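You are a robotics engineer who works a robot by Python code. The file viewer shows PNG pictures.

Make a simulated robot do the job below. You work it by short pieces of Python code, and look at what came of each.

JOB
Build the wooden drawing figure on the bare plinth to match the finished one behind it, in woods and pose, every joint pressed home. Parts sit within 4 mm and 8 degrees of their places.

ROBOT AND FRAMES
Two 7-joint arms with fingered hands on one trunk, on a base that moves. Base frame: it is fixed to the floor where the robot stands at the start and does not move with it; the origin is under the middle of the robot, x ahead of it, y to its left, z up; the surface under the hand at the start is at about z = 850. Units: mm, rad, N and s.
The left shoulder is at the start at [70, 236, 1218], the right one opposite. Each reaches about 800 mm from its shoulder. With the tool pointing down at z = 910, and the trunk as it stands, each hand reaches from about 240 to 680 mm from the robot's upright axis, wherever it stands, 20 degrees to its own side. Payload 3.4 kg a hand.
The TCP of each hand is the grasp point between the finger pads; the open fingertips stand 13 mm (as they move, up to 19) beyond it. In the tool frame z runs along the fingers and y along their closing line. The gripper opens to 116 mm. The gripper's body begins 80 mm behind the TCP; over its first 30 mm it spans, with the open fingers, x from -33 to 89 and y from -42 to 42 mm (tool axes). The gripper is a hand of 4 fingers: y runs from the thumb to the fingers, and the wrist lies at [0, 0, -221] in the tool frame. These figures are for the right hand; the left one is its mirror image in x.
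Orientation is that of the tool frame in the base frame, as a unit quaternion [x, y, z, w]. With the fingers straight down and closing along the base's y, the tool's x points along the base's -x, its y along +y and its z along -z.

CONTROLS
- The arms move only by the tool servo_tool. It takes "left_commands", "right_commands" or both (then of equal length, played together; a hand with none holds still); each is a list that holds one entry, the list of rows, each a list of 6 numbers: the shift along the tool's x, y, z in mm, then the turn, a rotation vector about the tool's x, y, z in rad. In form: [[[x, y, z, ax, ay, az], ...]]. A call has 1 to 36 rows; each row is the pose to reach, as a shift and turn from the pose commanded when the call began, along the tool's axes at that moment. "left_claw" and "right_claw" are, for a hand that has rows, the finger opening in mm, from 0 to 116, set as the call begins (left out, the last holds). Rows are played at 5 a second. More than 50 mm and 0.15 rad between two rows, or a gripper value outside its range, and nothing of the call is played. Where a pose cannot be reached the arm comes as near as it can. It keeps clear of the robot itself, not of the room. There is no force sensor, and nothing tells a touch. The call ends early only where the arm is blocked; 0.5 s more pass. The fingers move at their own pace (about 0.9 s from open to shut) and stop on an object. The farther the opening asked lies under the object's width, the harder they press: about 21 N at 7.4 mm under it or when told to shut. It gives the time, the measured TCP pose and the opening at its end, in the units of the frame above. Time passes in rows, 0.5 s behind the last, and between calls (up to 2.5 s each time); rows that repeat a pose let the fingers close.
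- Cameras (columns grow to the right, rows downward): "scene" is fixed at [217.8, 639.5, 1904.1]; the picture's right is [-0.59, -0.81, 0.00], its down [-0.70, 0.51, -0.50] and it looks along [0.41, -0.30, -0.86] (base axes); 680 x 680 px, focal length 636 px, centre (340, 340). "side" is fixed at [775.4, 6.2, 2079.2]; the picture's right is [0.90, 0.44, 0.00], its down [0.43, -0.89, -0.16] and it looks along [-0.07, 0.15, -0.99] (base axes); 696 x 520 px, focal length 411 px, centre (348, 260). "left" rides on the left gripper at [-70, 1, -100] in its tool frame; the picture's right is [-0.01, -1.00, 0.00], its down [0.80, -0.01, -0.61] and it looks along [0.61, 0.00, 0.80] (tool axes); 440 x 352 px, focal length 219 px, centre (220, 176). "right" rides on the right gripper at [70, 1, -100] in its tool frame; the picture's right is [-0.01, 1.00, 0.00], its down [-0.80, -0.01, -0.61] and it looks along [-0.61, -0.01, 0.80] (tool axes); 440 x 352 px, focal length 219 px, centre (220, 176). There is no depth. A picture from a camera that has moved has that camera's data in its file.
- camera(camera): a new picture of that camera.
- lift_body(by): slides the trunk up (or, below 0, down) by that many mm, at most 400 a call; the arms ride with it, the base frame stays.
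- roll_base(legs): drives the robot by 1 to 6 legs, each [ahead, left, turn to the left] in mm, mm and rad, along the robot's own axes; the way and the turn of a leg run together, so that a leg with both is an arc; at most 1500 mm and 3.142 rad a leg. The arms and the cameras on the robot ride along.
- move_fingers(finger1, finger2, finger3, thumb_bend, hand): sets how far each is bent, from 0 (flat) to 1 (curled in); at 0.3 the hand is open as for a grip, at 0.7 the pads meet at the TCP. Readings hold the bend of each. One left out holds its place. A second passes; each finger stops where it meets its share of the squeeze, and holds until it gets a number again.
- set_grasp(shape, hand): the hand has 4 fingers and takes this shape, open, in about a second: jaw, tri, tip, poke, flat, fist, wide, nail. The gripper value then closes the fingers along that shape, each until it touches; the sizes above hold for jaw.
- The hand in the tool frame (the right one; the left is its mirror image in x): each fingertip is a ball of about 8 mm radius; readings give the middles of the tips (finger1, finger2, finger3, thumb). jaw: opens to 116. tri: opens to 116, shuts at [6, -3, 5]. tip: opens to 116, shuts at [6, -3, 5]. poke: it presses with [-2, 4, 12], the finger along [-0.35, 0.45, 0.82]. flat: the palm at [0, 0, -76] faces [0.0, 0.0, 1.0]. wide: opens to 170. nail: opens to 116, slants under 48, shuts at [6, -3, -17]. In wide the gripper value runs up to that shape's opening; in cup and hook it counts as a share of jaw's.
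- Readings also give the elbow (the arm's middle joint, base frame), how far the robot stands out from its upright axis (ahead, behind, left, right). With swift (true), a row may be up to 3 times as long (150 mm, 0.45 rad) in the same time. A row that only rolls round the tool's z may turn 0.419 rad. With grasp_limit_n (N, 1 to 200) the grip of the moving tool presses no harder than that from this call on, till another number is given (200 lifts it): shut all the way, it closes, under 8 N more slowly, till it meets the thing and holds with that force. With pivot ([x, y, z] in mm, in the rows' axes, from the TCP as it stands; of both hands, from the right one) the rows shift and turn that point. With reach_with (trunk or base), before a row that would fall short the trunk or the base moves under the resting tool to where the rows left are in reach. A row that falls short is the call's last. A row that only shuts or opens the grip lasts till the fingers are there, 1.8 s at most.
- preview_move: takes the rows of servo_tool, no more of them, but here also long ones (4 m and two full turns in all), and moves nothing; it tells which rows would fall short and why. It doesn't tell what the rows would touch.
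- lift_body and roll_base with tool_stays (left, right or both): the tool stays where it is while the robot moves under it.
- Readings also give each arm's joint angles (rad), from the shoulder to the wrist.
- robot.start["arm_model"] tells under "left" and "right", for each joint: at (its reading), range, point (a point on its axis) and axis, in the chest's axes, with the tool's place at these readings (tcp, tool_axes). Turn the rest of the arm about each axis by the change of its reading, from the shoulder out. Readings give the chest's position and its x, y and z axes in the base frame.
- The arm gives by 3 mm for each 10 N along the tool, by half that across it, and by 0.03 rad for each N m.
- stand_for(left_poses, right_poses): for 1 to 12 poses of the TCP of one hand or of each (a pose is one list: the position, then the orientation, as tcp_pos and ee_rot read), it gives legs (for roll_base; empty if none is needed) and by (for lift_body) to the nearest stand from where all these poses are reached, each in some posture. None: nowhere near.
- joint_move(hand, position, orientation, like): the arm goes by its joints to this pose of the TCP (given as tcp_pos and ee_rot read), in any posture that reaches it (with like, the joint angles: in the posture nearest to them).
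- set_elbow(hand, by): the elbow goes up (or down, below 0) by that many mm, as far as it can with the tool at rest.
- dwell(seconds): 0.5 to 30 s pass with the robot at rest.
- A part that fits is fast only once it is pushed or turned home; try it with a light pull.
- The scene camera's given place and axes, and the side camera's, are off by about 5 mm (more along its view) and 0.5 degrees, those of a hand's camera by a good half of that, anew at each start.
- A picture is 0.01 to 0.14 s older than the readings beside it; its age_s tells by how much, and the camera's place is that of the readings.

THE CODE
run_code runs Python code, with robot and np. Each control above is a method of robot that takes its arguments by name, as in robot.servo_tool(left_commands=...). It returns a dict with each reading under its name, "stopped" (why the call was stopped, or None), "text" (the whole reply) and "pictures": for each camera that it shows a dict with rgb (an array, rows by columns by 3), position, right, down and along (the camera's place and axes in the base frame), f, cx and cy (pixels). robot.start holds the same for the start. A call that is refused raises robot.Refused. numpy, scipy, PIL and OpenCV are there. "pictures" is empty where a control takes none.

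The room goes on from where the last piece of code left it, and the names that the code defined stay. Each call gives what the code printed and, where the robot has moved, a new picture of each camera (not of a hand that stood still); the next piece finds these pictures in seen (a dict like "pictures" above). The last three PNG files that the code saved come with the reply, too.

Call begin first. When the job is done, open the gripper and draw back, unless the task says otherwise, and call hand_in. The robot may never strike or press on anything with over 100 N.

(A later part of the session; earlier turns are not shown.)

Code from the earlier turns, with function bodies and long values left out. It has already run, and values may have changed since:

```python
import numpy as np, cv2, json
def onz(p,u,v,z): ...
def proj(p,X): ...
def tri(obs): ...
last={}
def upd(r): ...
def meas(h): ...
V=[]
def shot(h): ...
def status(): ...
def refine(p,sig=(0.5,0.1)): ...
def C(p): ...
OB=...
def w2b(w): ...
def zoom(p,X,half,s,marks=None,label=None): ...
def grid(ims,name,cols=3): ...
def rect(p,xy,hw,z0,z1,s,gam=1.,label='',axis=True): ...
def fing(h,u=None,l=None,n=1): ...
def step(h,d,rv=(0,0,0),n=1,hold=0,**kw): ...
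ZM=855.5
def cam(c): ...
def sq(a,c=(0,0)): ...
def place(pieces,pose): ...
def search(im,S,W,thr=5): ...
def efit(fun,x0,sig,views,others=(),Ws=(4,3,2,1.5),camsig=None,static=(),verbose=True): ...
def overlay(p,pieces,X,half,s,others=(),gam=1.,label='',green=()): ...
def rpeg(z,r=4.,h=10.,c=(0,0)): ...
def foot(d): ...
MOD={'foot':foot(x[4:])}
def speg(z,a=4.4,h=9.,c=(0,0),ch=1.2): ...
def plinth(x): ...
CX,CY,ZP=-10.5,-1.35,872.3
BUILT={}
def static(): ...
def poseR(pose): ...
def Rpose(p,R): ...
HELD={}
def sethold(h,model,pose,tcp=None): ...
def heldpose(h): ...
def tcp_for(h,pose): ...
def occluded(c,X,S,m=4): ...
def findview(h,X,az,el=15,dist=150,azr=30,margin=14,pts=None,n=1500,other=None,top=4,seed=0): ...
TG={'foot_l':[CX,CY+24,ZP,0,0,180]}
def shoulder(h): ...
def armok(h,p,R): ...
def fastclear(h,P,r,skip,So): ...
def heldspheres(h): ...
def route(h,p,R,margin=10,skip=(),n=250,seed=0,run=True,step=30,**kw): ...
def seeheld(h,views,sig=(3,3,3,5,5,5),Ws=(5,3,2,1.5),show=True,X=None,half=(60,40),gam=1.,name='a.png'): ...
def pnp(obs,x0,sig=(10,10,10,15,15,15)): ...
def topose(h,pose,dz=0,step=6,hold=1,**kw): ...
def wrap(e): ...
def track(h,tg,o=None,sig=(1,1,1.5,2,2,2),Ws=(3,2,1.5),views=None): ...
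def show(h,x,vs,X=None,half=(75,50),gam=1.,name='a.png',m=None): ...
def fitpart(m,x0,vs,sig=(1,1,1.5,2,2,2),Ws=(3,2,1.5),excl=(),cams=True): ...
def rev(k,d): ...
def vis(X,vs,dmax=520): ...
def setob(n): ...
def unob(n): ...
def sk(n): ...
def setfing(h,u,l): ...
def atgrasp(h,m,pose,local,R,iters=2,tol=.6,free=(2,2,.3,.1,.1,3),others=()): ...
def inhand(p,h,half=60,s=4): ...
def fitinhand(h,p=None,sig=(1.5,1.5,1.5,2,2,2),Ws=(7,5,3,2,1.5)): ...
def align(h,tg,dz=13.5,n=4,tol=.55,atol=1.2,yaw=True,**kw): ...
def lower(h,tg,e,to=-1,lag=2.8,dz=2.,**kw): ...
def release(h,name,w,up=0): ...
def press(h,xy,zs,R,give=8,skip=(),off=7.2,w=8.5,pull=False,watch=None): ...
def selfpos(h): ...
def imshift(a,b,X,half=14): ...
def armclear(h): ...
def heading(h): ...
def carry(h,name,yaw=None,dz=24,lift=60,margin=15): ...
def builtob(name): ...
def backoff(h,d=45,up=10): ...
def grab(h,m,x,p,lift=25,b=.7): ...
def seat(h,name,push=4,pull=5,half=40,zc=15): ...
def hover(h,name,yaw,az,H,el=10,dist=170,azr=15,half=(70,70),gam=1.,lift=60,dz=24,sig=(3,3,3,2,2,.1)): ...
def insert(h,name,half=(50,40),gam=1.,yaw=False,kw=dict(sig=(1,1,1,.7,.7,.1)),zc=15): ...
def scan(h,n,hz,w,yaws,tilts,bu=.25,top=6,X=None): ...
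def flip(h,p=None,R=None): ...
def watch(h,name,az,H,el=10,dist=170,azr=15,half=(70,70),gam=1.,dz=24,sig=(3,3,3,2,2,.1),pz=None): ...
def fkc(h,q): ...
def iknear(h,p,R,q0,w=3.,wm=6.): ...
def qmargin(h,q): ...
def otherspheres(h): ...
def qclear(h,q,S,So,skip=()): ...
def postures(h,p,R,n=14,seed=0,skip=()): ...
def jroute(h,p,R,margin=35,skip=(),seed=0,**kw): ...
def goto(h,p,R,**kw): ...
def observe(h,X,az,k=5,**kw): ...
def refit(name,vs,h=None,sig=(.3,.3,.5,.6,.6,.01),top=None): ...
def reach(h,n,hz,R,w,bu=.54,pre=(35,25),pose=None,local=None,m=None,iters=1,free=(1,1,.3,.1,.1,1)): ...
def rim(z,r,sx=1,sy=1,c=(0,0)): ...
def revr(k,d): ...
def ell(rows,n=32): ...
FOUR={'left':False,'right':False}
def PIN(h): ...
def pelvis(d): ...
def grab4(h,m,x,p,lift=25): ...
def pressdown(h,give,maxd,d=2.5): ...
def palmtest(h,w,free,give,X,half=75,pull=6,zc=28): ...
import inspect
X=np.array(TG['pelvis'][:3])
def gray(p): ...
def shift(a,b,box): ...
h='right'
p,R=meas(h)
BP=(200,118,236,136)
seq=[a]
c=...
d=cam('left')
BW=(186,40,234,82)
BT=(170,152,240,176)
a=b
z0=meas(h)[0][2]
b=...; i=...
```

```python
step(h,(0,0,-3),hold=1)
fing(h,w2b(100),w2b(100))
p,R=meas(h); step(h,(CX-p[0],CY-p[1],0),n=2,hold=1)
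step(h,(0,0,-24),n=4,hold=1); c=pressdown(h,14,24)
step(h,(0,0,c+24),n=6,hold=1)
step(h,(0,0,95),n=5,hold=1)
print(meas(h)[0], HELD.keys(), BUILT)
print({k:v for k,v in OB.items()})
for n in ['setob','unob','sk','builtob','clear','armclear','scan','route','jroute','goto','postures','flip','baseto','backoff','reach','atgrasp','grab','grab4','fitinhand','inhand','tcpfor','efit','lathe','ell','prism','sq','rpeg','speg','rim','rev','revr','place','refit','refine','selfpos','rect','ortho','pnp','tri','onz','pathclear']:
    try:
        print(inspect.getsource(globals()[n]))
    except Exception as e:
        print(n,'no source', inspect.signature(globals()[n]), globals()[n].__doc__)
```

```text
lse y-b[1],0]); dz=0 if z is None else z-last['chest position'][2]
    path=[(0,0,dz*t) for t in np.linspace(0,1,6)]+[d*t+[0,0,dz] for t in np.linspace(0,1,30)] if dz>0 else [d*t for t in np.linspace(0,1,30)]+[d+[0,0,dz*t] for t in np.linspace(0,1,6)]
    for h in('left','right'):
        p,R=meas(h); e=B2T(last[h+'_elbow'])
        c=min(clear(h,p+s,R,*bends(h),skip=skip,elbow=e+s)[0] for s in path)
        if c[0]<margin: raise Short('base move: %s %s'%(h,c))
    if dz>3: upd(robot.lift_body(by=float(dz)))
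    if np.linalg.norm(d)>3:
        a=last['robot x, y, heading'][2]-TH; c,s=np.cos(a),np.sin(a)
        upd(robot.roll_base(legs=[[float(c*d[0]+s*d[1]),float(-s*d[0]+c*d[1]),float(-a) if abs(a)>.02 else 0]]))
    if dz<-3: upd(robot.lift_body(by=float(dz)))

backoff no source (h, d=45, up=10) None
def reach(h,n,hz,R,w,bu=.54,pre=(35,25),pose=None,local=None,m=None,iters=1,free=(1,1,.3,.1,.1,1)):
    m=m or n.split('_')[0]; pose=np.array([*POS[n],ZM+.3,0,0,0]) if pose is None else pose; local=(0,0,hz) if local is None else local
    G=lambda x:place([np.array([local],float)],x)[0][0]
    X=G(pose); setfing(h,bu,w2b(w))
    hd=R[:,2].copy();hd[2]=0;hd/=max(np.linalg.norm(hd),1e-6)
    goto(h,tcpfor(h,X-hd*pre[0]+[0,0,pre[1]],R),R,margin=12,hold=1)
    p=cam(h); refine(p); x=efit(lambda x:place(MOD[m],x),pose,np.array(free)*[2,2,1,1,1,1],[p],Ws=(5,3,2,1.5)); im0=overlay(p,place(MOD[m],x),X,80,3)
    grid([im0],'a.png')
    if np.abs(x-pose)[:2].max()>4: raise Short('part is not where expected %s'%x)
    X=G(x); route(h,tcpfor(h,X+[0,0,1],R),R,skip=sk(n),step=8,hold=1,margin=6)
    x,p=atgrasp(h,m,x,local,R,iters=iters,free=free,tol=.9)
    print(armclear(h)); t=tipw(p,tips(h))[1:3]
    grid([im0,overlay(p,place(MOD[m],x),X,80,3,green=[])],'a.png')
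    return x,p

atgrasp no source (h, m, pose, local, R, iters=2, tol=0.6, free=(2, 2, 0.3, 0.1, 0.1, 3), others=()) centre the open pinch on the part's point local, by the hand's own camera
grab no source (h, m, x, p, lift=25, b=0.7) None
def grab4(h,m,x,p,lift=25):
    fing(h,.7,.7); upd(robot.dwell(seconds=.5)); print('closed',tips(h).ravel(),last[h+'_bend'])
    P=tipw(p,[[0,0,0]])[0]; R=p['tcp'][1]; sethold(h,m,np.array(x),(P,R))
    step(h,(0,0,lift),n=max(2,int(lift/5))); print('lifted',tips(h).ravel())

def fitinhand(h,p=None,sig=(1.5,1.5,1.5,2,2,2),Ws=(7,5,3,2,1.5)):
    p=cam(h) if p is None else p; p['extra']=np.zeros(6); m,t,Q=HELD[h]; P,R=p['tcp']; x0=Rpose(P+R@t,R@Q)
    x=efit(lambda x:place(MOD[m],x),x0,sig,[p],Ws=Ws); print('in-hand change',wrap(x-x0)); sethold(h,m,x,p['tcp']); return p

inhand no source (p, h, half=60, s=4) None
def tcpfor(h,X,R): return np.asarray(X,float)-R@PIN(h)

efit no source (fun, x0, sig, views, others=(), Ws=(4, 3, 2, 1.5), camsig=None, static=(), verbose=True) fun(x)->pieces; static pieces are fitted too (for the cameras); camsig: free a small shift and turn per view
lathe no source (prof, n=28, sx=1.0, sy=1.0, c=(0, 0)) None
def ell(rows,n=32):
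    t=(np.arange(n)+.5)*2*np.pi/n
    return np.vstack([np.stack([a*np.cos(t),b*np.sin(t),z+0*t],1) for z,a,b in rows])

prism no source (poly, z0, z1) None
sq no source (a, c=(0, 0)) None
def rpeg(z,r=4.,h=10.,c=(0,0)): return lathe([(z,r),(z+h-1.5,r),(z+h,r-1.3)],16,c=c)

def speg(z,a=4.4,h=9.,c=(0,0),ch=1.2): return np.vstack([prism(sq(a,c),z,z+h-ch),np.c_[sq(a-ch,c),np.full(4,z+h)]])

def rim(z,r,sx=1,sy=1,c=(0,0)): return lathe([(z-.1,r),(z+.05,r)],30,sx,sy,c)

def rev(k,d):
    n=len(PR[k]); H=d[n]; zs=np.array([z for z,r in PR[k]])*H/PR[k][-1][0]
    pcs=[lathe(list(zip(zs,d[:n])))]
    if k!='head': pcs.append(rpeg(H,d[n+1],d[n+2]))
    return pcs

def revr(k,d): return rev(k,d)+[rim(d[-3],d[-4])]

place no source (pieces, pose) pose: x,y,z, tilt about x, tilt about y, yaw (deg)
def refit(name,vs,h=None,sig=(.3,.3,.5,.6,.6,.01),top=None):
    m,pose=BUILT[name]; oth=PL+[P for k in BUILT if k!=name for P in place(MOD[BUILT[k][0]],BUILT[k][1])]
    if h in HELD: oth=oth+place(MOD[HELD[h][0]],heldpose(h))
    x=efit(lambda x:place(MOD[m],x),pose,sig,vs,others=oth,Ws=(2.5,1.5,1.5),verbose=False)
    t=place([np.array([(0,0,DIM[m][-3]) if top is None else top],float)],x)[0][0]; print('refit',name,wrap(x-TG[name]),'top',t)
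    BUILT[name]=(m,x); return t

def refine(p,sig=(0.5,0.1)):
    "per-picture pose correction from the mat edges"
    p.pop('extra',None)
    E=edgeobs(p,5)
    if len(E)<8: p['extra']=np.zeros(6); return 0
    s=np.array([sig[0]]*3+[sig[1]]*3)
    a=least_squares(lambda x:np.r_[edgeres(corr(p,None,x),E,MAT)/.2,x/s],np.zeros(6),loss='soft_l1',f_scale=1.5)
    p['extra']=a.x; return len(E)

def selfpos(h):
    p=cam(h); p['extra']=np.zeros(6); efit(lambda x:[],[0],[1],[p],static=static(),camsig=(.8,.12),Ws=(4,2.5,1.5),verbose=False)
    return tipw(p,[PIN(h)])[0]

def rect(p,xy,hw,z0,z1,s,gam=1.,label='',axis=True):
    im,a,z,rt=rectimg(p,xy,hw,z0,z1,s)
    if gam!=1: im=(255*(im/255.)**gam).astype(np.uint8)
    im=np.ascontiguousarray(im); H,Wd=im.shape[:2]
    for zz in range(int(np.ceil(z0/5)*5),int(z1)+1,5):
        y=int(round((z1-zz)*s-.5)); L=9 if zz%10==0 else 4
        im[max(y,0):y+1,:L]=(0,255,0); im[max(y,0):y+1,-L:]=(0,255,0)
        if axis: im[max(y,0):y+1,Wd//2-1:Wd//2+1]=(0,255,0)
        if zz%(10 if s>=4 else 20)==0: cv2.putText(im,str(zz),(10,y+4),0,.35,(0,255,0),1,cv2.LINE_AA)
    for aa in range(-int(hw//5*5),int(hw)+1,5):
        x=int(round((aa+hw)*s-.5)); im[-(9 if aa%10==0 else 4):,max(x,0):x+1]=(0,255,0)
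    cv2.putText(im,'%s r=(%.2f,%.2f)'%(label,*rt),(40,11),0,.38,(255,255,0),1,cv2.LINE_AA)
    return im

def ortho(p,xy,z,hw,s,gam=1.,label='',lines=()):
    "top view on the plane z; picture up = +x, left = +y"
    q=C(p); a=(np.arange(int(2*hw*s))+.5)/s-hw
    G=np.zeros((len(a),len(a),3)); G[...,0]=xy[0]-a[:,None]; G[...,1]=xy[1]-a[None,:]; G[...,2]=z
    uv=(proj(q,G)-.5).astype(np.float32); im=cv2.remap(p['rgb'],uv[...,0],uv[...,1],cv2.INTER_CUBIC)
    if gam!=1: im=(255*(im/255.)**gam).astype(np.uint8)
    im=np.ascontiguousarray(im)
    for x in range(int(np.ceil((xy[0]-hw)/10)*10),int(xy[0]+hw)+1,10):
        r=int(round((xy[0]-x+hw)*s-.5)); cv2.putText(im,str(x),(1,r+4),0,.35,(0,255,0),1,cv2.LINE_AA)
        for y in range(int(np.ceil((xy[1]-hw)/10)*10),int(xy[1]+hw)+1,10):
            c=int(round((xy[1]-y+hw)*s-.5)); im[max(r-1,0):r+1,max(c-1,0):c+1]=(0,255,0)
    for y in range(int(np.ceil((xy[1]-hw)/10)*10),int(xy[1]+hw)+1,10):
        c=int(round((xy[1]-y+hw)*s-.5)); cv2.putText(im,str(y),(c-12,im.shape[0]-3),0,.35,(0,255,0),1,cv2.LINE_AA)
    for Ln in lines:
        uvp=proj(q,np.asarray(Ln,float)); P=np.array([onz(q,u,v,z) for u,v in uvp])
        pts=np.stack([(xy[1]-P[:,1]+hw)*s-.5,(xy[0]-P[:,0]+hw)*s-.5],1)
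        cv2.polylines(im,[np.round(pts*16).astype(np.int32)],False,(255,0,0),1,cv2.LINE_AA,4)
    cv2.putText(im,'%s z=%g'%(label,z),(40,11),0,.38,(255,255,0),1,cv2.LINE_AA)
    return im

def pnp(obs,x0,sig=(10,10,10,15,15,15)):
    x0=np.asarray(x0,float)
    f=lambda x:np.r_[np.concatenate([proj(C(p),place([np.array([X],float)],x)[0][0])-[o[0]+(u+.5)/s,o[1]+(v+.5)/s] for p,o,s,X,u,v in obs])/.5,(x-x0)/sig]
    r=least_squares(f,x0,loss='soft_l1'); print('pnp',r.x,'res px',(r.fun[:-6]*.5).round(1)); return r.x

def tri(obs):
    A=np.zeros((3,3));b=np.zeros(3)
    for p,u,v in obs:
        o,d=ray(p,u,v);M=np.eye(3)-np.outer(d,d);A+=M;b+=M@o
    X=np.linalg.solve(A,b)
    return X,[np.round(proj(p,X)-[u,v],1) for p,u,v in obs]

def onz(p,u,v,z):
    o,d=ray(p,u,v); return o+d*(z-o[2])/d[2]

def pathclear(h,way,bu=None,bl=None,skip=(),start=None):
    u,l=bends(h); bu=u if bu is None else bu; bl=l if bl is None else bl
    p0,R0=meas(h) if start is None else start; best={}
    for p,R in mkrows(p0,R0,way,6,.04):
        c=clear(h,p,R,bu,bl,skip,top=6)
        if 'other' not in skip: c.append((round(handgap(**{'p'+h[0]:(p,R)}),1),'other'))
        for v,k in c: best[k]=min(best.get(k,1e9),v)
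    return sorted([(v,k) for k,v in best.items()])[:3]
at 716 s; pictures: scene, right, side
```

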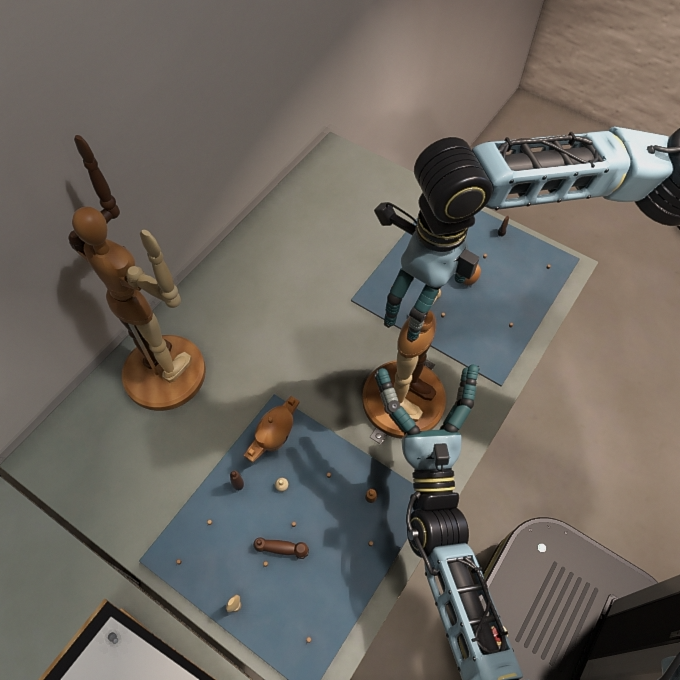

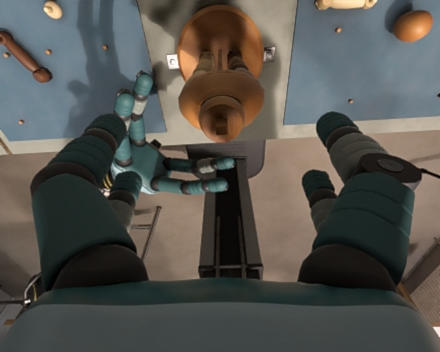

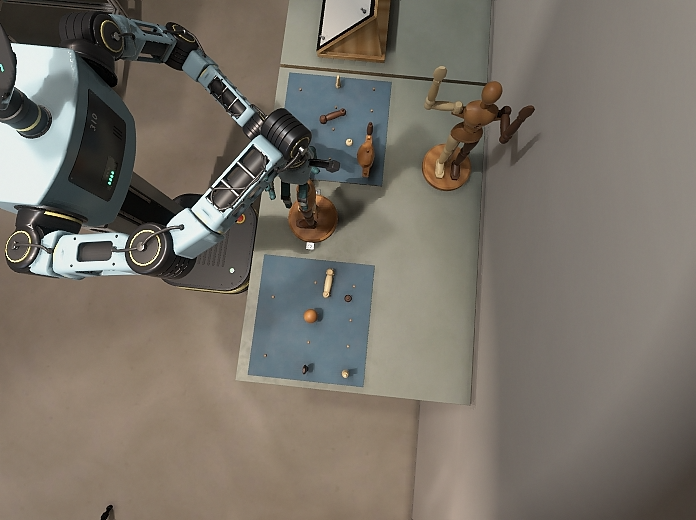

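```python
print(meas('right')[0], list(HELD.keys()))
print({k:(v[0],np.round(v[1],1).tolist()) for k,v in BUILT.items()})
print({k:(np.round(v,0).tolist() if not isinstance(v,(tuple,dict)) else v) for k,v in OB.items()})
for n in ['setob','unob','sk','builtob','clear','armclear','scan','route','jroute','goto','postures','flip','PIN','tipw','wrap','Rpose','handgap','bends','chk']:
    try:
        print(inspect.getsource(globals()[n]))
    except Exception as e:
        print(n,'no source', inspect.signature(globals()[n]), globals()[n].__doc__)
print([ (len(p), p.min(0).round(1).tolist(), p.max(0).round(1).tolist()) for p in MOD['pelvis']])
```

```text
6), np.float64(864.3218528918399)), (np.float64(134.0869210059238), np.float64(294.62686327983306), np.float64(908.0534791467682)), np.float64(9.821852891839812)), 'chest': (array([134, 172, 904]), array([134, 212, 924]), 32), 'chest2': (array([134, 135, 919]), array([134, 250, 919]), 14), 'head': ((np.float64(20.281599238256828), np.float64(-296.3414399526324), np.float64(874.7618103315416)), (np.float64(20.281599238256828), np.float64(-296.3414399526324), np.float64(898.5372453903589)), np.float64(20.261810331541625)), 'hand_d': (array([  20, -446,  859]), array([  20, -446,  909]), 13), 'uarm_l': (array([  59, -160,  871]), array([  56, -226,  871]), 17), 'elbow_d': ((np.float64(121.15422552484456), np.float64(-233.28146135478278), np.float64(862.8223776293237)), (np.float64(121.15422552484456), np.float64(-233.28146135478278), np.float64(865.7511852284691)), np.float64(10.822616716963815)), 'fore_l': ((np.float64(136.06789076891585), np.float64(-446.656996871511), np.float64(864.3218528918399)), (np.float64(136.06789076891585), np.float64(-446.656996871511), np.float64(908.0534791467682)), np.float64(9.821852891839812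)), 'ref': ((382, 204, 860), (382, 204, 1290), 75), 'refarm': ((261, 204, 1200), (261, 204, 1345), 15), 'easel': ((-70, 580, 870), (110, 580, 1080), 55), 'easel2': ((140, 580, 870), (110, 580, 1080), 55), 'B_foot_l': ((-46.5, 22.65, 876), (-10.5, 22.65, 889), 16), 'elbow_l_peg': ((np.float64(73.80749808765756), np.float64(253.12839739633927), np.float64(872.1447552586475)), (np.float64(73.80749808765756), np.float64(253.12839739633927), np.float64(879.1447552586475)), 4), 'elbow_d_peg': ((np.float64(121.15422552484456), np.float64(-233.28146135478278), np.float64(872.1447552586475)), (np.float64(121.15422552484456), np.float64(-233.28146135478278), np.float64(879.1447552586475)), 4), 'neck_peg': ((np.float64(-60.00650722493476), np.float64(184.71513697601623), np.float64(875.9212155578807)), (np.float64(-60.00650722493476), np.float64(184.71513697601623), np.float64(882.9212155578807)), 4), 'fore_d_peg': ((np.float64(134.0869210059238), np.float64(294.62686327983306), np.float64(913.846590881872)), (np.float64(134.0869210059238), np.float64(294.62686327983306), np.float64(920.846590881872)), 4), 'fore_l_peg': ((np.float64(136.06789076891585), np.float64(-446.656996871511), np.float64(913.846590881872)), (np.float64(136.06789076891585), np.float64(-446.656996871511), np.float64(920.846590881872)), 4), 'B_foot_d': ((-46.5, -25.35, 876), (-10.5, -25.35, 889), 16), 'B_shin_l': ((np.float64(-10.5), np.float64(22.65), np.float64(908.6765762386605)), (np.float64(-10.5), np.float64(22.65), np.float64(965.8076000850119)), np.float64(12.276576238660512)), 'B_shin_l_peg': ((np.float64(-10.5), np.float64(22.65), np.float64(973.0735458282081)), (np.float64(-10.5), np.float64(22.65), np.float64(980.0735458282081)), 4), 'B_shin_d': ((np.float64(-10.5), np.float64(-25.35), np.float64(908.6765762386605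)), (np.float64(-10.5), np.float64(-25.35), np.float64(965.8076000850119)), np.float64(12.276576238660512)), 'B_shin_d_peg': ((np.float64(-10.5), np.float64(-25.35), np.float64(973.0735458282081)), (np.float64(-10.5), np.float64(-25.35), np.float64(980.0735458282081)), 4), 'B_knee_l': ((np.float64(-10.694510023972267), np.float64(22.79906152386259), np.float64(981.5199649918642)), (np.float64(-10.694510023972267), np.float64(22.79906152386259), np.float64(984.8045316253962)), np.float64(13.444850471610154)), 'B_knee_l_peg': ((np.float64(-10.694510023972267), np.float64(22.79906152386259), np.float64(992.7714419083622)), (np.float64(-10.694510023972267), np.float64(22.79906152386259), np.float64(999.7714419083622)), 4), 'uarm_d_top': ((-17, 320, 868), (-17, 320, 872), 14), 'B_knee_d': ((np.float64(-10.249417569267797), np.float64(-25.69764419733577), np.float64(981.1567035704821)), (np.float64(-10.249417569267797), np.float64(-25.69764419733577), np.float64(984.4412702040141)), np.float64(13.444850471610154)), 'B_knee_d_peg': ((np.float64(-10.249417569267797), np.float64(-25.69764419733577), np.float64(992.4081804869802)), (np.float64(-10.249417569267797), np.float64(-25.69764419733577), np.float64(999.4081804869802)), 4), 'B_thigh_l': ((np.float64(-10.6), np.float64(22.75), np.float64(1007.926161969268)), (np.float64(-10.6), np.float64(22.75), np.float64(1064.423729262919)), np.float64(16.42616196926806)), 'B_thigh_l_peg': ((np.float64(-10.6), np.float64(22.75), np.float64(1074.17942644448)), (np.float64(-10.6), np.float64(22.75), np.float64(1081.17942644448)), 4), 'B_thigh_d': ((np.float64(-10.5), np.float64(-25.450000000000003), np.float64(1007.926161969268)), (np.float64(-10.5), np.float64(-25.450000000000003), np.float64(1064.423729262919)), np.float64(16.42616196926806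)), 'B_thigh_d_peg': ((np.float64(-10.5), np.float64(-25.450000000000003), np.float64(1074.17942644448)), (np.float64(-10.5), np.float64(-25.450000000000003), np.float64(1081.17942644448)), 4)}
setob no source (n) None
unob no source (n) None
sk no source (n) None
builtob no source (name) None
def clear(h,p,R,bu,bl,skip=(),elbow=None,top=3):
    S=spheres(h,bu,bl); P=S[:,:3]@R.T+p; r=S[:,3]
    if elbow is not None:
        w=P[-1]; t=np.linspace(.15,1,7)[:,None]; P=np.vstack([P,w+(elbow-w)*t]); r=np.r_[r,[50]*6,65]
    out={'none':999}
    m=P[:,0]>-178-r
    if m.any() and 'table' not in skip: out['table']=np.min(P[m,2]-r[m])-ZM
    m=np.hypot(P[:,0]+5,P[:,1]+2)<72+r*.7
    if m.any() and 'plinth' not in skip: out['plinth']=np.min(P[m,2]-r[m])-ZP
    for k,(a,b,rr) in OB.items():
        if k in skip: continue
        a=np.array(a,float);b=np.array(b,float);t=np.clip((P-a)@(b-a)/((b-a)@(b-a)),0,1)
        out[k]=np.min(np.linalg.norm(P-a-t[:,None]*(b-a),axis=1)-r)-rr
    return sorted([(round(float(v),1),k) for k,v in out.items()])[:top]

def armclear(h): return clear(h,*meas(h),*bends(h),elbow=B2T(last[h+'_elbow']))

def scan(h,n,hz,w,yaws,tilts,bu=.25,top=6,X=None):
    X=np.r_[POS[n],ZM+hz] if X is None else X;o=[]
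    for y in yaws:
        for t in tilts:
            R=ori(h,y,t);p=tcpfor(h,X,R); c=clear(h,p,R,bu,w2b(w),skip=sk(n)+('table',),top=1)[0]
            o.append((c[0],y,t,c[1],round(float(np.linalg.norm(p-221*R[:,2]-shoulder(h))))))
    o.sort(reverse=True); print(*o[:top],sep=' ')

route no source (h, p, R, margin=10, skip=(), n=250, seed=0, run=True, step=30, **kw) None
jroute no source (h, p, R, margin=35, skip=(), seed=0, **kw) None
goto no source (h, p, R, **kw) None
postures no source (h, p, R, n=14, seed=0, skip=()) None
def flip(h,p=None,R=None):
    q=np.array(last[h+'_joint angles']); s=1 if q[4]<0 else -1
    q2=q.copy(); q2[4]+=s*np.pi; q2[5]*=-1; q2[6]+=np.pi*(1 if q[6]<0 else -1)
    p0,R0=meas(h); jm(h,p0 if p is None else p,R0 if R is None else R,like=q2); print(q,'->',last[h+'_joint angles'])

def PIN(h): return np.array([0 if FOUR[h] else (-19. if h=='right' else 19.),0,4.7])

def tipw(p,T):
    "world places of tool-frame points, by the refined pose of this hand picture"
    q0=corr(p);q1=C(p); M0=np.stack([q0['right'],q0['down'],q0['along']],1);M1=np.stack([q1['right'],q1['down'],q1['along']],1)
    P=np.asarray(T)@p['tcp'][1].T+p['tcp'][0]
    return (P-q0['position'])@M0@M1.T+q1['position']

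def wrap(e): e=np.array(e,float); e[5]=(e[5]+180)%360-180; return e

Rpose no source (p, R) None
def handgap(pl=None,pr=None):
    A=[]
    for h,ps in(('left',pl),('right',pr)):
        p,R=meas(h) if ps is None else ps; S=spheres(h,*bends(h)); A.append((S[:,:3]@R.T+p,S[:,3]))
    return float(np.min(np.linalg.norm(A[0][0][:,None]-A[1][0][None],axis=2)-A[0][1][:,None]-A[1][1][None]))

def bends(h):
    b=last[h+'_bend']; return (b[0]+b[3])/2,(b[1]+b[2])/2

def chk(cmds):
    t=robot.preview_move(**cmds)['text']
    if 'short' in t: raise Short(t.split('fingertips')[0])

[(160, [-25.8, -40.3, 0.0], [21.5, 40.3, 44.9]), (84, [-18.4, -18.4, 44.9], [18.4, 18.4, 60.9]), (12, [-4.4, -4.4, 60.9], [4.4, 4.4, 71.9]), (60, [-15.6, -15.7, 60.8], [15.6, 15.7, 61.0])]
at 716 s; pictures: none, as the robot has not moved
```

```python
HELD.pop('right',None); FOUR['right']=False
BUILT['pelvis']=('pelvis',np.array(TG['pelvis'],float))
OB['B_pelvis']=((CX,CY-14,1096),(CX,CY+14,1096),28); OB['B_waist']=((CX,CY,1120),(CX,CY,1130),18); OB['B_pelvis_peg']=((CX,CY,1135),(CX,CY,1142),6)
print(list(OB.keys()))
def views(X,maxd=400,mrg=25):
    o=[]
    for i,p in enumerate(V):
        q=C(p); d=np.asarray(X)-q['position']; z=d@q['along']
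        if z<30 or np.linalg.norm(d)>maxd or p['name'] not in('left','right'): continue
        u,v=proj(q,np.asarray(X,float))
        if mrg<u<440-mrg and mrg<v<352-mrg: o.append((i,round(float(np.linalg.norm(d))),round(float(np.degrees(np.arctan2(d[1],d[0])))),round(float(np.degrees(np.arcsin(-d[2]/np.linalg.norm(d)))))))
    return o
Xc=np.array([134,194,900.]); vv=views(Xc); print(len(V),vv)
vv.sort(key=lambda t:t[1])
ims=[]
for i,d,az,el in vv[:8]:
    hf=int(219*80/d); im=zoom(V[i],Xc,hf,4,label='%d az%d el%d'%(i,az,el)); ims.append(cv2.resize(im,(400,400),interpolation=cv2.INTER_AREA))
grid(ims,'a.png',4)
```

```text
['rod', 'neck', 'uarm_d', 'hand_l', 'elbow_l', 'fore_d', 'chest', 'chest2', 'head', 'hand_d', 'uarm_l', 'elbow_d', 'fore_l', 'ref', 'refarm', 'easel', 'easel2', 'B_foot_l', 'elbow_l_peg', 'elbow_d_peg', 'neck_peg', 'fore_d_peg', 'fore_l_peg', 'B_foot_d', 'B_shin_l', 'B_shin_l_peg', 'B_shin_d', 'B_shin_d_peg', 'B_knee_l', 'B_knee_l_peg', 'uarm_d_top', 'B_knee_d', 'B_knee_d_peg', 'B_thigh_l', 'B_thigh_l_peg', 'B_thigh_d', 'B_thigh_d_peg', 'B_pelvis', 'B_waist', 'B_pelvis_peg']
51 [(2, 336, -37, 58), (6, 342, -26, 47), (8, 339, -44, 51), (10, 306, -13, 59), (12, 271, -27, 69), (14, 318, -64, 53), (32, 394, 49, 16), (33, 385, -24, 54), (47, 377, -6, 56)]
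at 716 s; pictures: a.png
```

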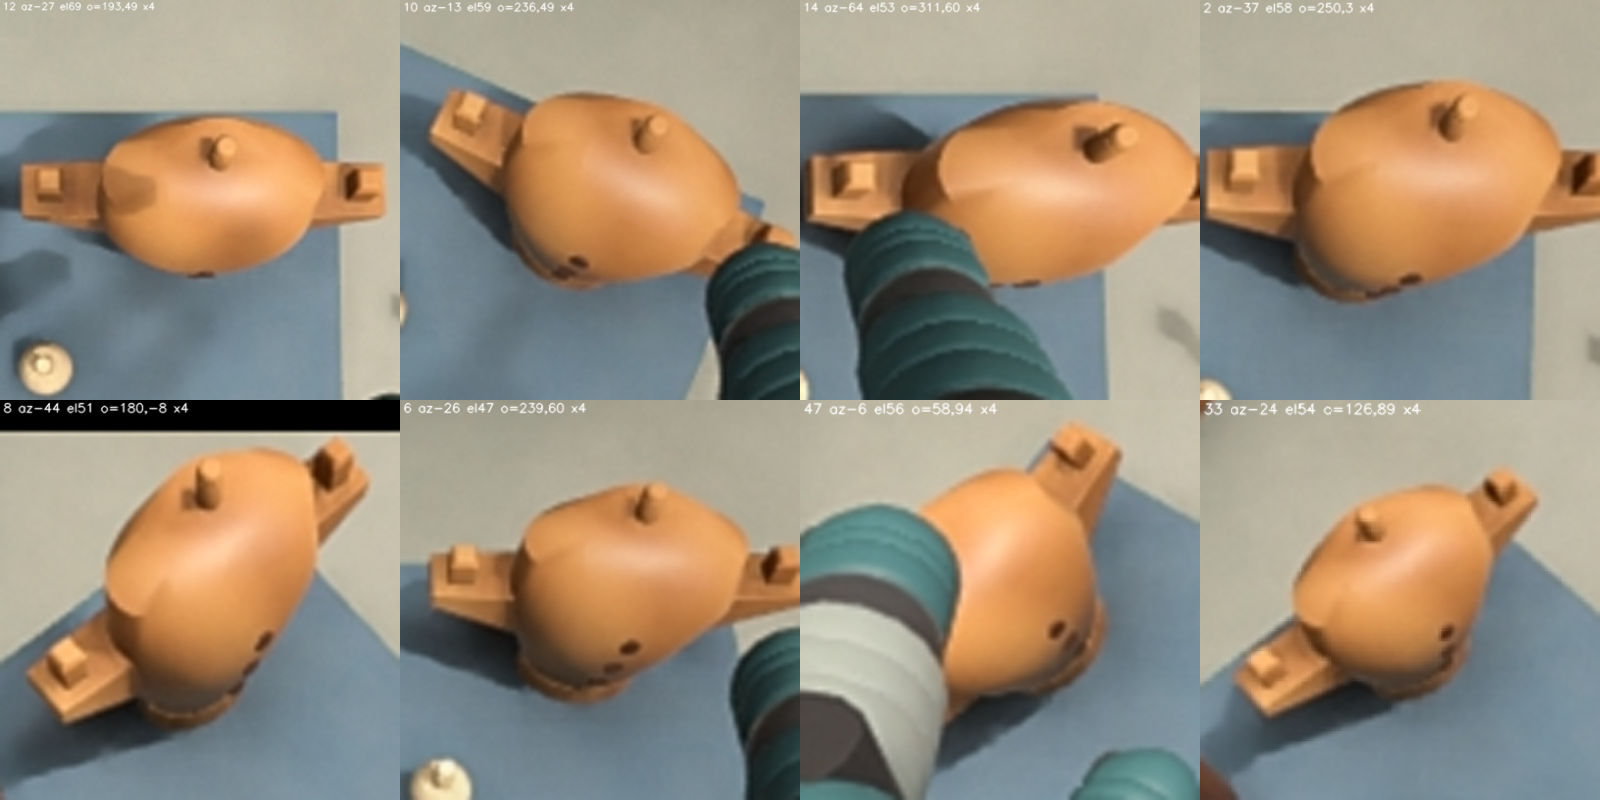

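```python
step('right',(-60,-130,30),n=5)
print(armclear('right'))
backoff('left',60,0)
Xc=np.array([134,194,905.]); cp=[Xc+d for d in([0,66,15],[0,-66,15],[0,0,48],[0,0,-48])]
observe('left',Xc,0,el=25,dist=175,azr=12,pts=cp)
p=shot('left'); print(refine(p),p['extra'],C(p)['position']); iA=len(V)-1
status()
grid([zoom(p,Xc,110,4)],'a.png')
```

```text
[(89.7, 'B_waist'), (93.6, 'B_pelvis_peg'), (98.9, 'B_pelvis')]
view [ -1.  31. 189.   5.  20.]
21 [-0.31 -0.07  0.08  0.01 -0.07 -0.01] [ -31.13  192.9  1002.04]
base [-552.53    2.32] 0.2 chest z 1282.8
left [ 51.78 200.16 907.8 ] q [-0.04, -0.166, -0.007, 1.538, -0.665, -0.188, 2.086] elbow [-467.  193. 1011.] w 116.1
right [ -71.82 -132.42 1214.5 ] q [1.888, 0.606, -1.513, 1.574, 1.834, -1.803, 2.632] elbow [-255. -365. 1361.] w 102.9
at 723 s; pictures: scene, right, left, side, a.png
```

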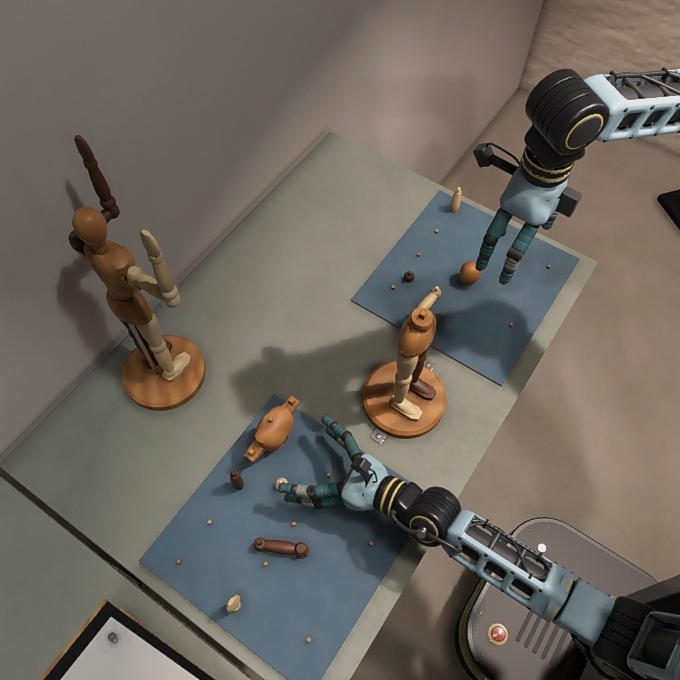

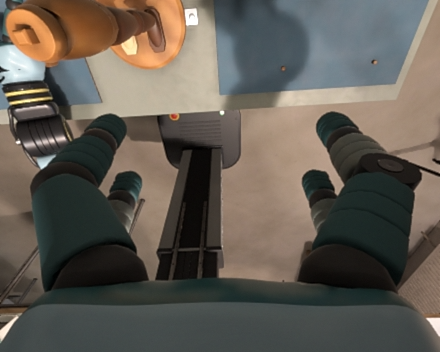

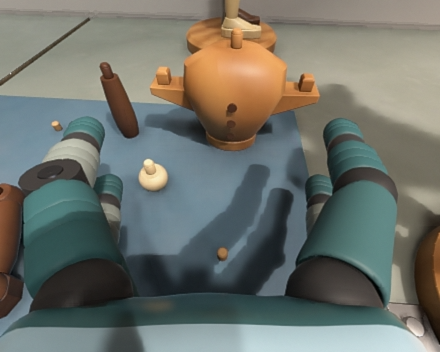

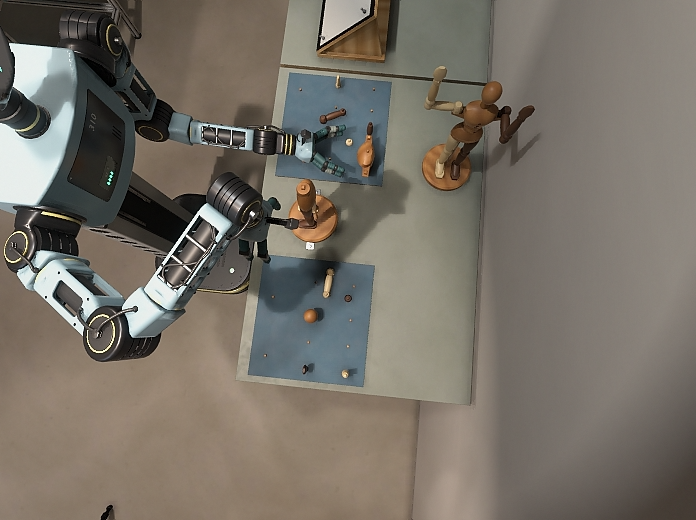

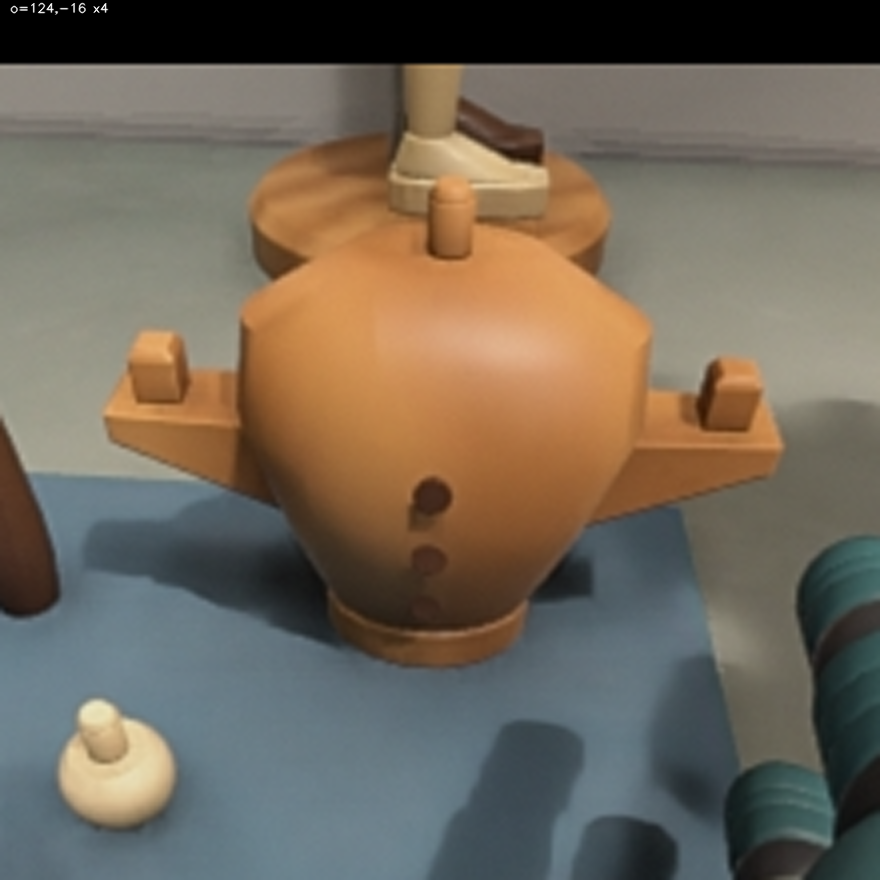

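```python
observe('left',Xc,-70,el=35,dist=170,azr=15,pts=cp)
p=shot('left'); print(refine(p),p['extra'],C(p)['position']); iB=len(V)-1
status()
grid([zoom(p,Xc,110,4)],'a.png')
```

```text
via [array([ 93., 279., 970.])]
view [-58.  37. 208.  11.   9.]
42 [-0.19 -1.25 -0.11  0.01 -0.01 -0.01] [  41.1   337.07 1033.25]
base [-552.53    2.32] 0.2 chest z 1283.7
left [104.92 272.77 947.1 ] q [0.806, 0.67, -1.117, 0.665, -0.11, 0.894, 2.628] elbow [-308.  386. 1132.] w 116.1
right [ -72.27 -130.13 1214.8 ] q [1.89, 0.607, -1.513, 1.578, 1.836, -1.803, 2.634] elbow [-256. -367. 1358.] w 102.9
at 726 s; pictures: scene, left, side, a.png
```

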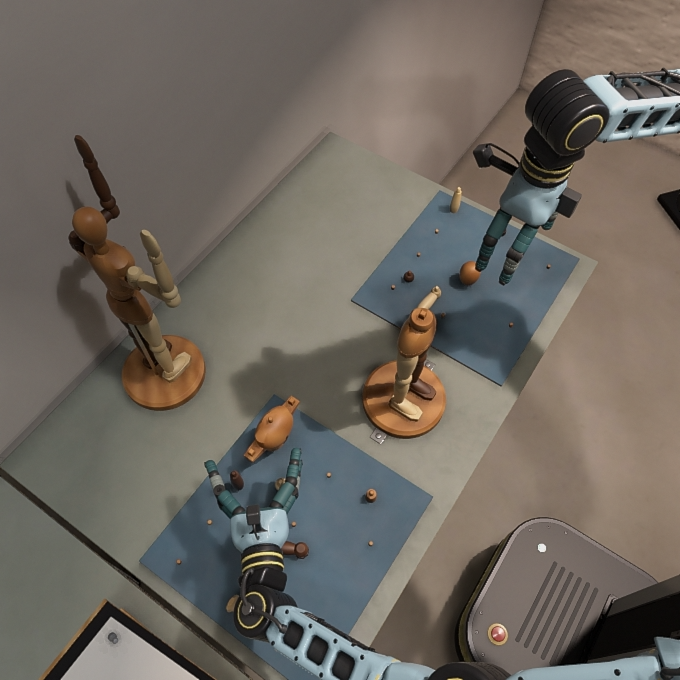

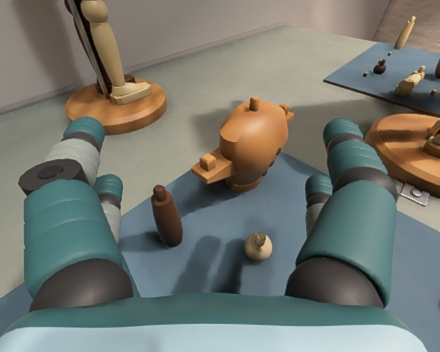

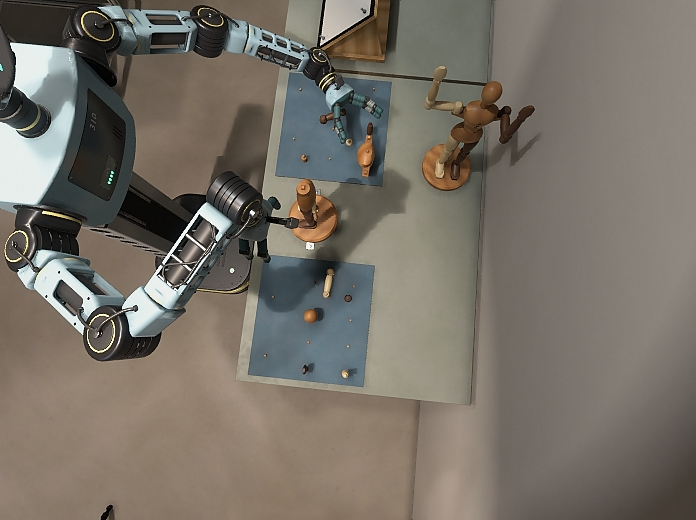

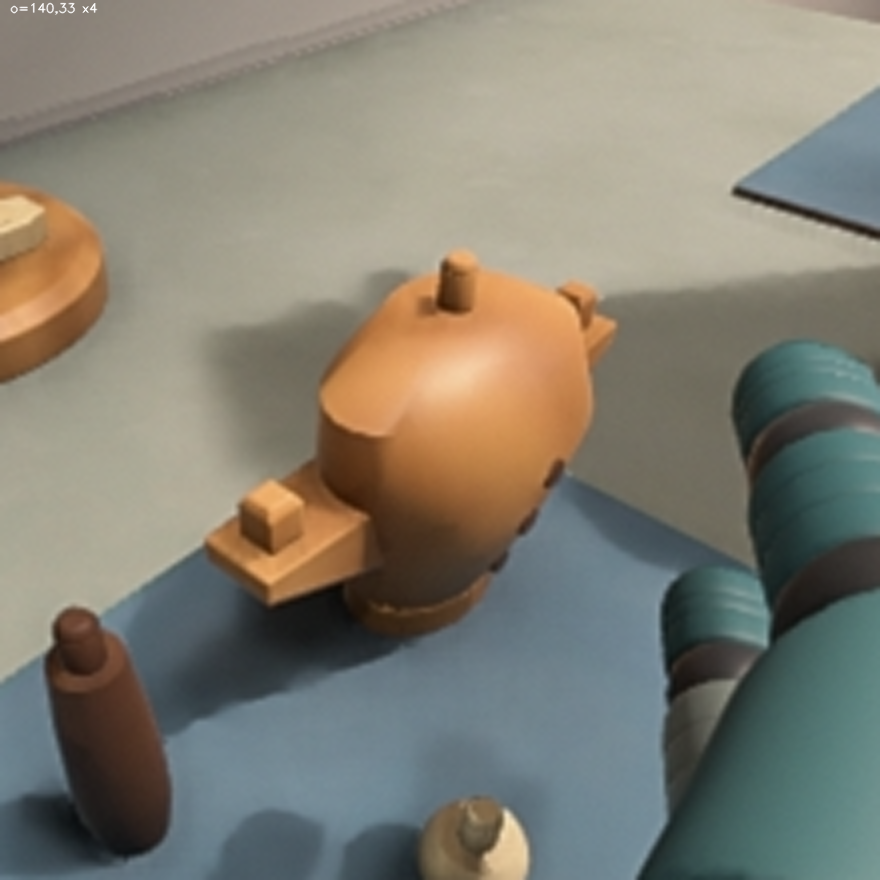

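```python
A,B=V[iA],V[iB]
def zp(p,o,s,u,v): return (C(p),o[0]+(u+.5)/s,o[1]+(v+.5)/s)
oA,oB=(124,-16),(140,33)
for nm,a,b in [('+y front corner',(105,417),(270,589)),('-y front corner',(783,446),(616,324)),('neck top',(452,187),(460,261)),('neck base',(451,249),(457,301)),('+y peg top',(155,345),(270,498)),('-y peg top',(737,371),(579,292)),('dot1',(432,495),(555,473)),('dot2',(428,560),(528,522)),('dot3',(427,607),(501,561))]:
    X_,r=tri([zp(A,oA,4,*a),zp(B,oB,4,*b)]); print(nm,X_.round(1),r)
print(onz(*zp(B,oB,4,206,541),915).round(1))
grid([rect(A,(134,194),72,850,962,5,label='A'),rect(B,(134,194),72,850,962,5,label='B')],'a.png')
```

```text
+y front corner [125.  259.6 910.9] [array([-0.2,  0.4]), array([-0.1, -0.5])]
-y front corner [125.8 128.9 911.9] [array([-0.1,  0.2]), array([ 0. , -0.2])]
neck top [134.5 194.4 949.8] [array([-0.,  0.]), array([ 0., -0.])]
neck base [134.3 193.8 940.7] [array([ 0.1, -0.2]), array([-0. ,  0.2])]
+y peg top [134.5 249.7 921.4] [array([ 0. , -0.1]), array([0. , 0.1])]
-y peg top [133.4 139.4 922.2] [array([-0.,  0.]), array([ 0., -0.])]
dot1 [103.3 194.3 912.3] [array([ 0., -0.]), array([0., 0.])]
dot2 [106.7 194.3 895.7] [array([ 0.1, -0.1]), array([0. , 0.1])]
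dot3 [111.4 194.1 879.6] [array([-0.1,  0.1]), array([-0. , -0.1])]
[139.9 262.1 915. ]
at 726 s; pictures: a.png
```

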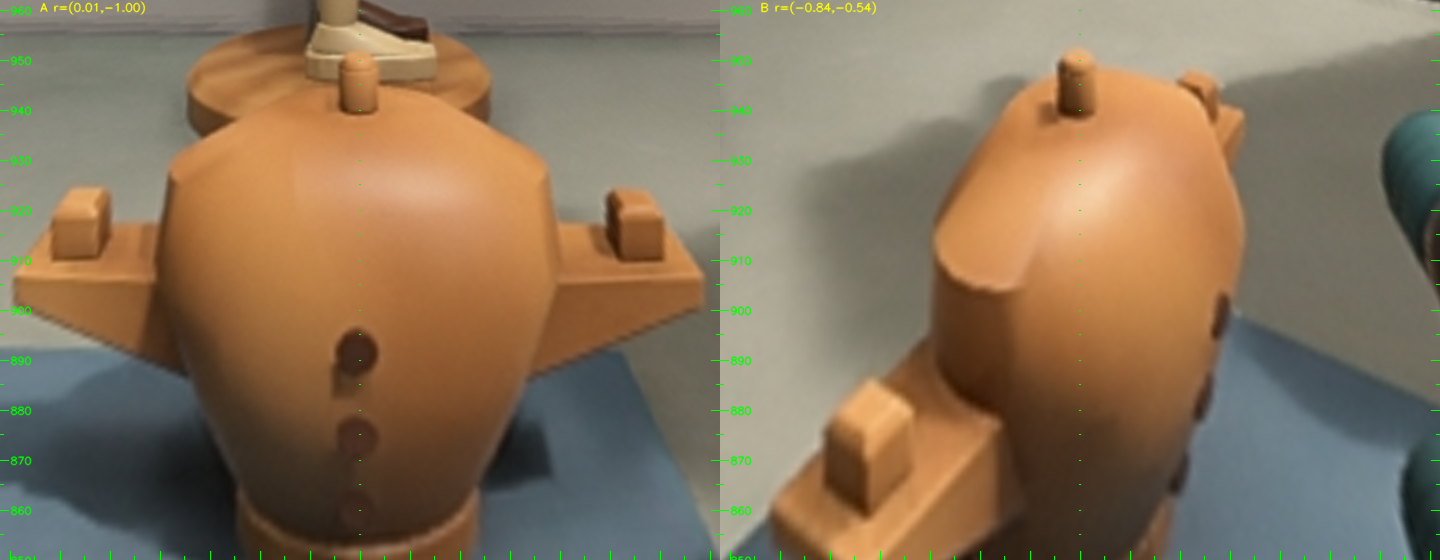

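```python
ZC=[20,35,48,60,70,78,83]
def chestm(d):
    a0,b0,h0=d[:3]; ab=np.reshape(d[3:17],(7,2)); H,zb,yb,xb,yp,hp,ap,rn,hn,ys,zs,a1,b1=d[17:30]
    ring=ell([(0,a0,b0),(h0,a0,b0)])
    body=ell([(h0,a1,b1)]+[(z,a,b) for z,(a,b) in zip(ZC,ab)]+[(H,7,8)],40)
    t=np.linspace(-1.3,1.3,7); cap=np.array([(11.5*np.sin(u),s*(ys-11.5+11.5*np.cos(u)),z) for u in t for s in(1,-1) for z in(zb-2,zs+3.5*(1-np.cos(u)))])
    pcs=[ring,np.vstack([body,cap])]
    for s in(1,-1):
        pcs.append(np.array([(x,s*y,z) for x in(xb,-xb) for y,z in((30,zb),(yb,zb),(yb,zb-5),(30,zb-22))]))
        pcs.append(speg(zb,ap,hp,c=(0,s*yp),ch=1.3))
    pcs.append(rpeg(H,rn,hn))
    return pcs
d0=np.array([19,23.5,6.5, 23,29, 27,35, 29,38, 29,38.5, 26,34, 19,25, 11,14, 85,56,65.3,9,55.1,10.7,4.4,3.7,9.3,38,71,18,22.5])
x0=np.r_[134.2,194.3,ZM,0,0,180,d0]
sg=np.r_[1,1,.2,.1,.1,1.5, 3,1,1,[3]*14, 1,.7,.7,.7,.5,.7,.3,.3,.7,1,1.5,3,2]
vs=[A,B,V[12],V[10],V[2],V[6],V[8],V[32]]
x=efit(lambda x:place(chestm(x[6:]),x[:6]),x0,sg,vs,Ws=(4,3,2,1.5))
print(x.round(1))
ims=[]
for p in vs[:6]:
    d=np.linalg.norm(C(p)['position']-Xc); hf=int(219*80/d); ims.append(cv2.resize(overlay(p,place(chestm(x[6:]),x[:6]),Xc,hf,6),(520,520),interpolation=cv2.INTER_AREA))
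grid(ims,'a.png')
```

```text
fit [134.11 194.41 855.76   0.05   0.05 180.34  16.42  22.64   2.29  23.    29.    27.    35.    28.98  37.62  31.33  39.92  26.    34.    16.92  30.31  14.71
  21.25  87.15  56.75  65.06   9.46  55.33  10.16   4.32   3.78   7.97  37.67  72.94  17.22  23.06] sd [0.11 0.06 0.14 0.06 0.09 0.06 0.21 0.22 0.49 3.   3.   3.   3.   0.15 0.32 0.16 0.14 3.   3.   0.2  0.36 0.26 0.49 0.22 0.16 0.07 0.06 0.07 0.13 0.05 0.14
 0.24 0.16 0.24 0.27 0.31] n/med [(338, 0.24), (231, 0.27), (212, 0.28), (170, 0.28), (199, 0.25), (161, 0.6), (194, 0.35), (153, 0.34)]
[134.1 194.4 855.8   0.    0.  180.3  16.4  22.6   2.3  23.   29.   27.   35.   29.   37.6  31.3  39.9  26.   34.   16.9  30.3  14.7  21.2  87.2  56.7  65.1
   9.5  55.3  10.2   4.3   3.8   8.   37.7  72.9  17.2  23.1]
at 726 s; pictures: a.png
```

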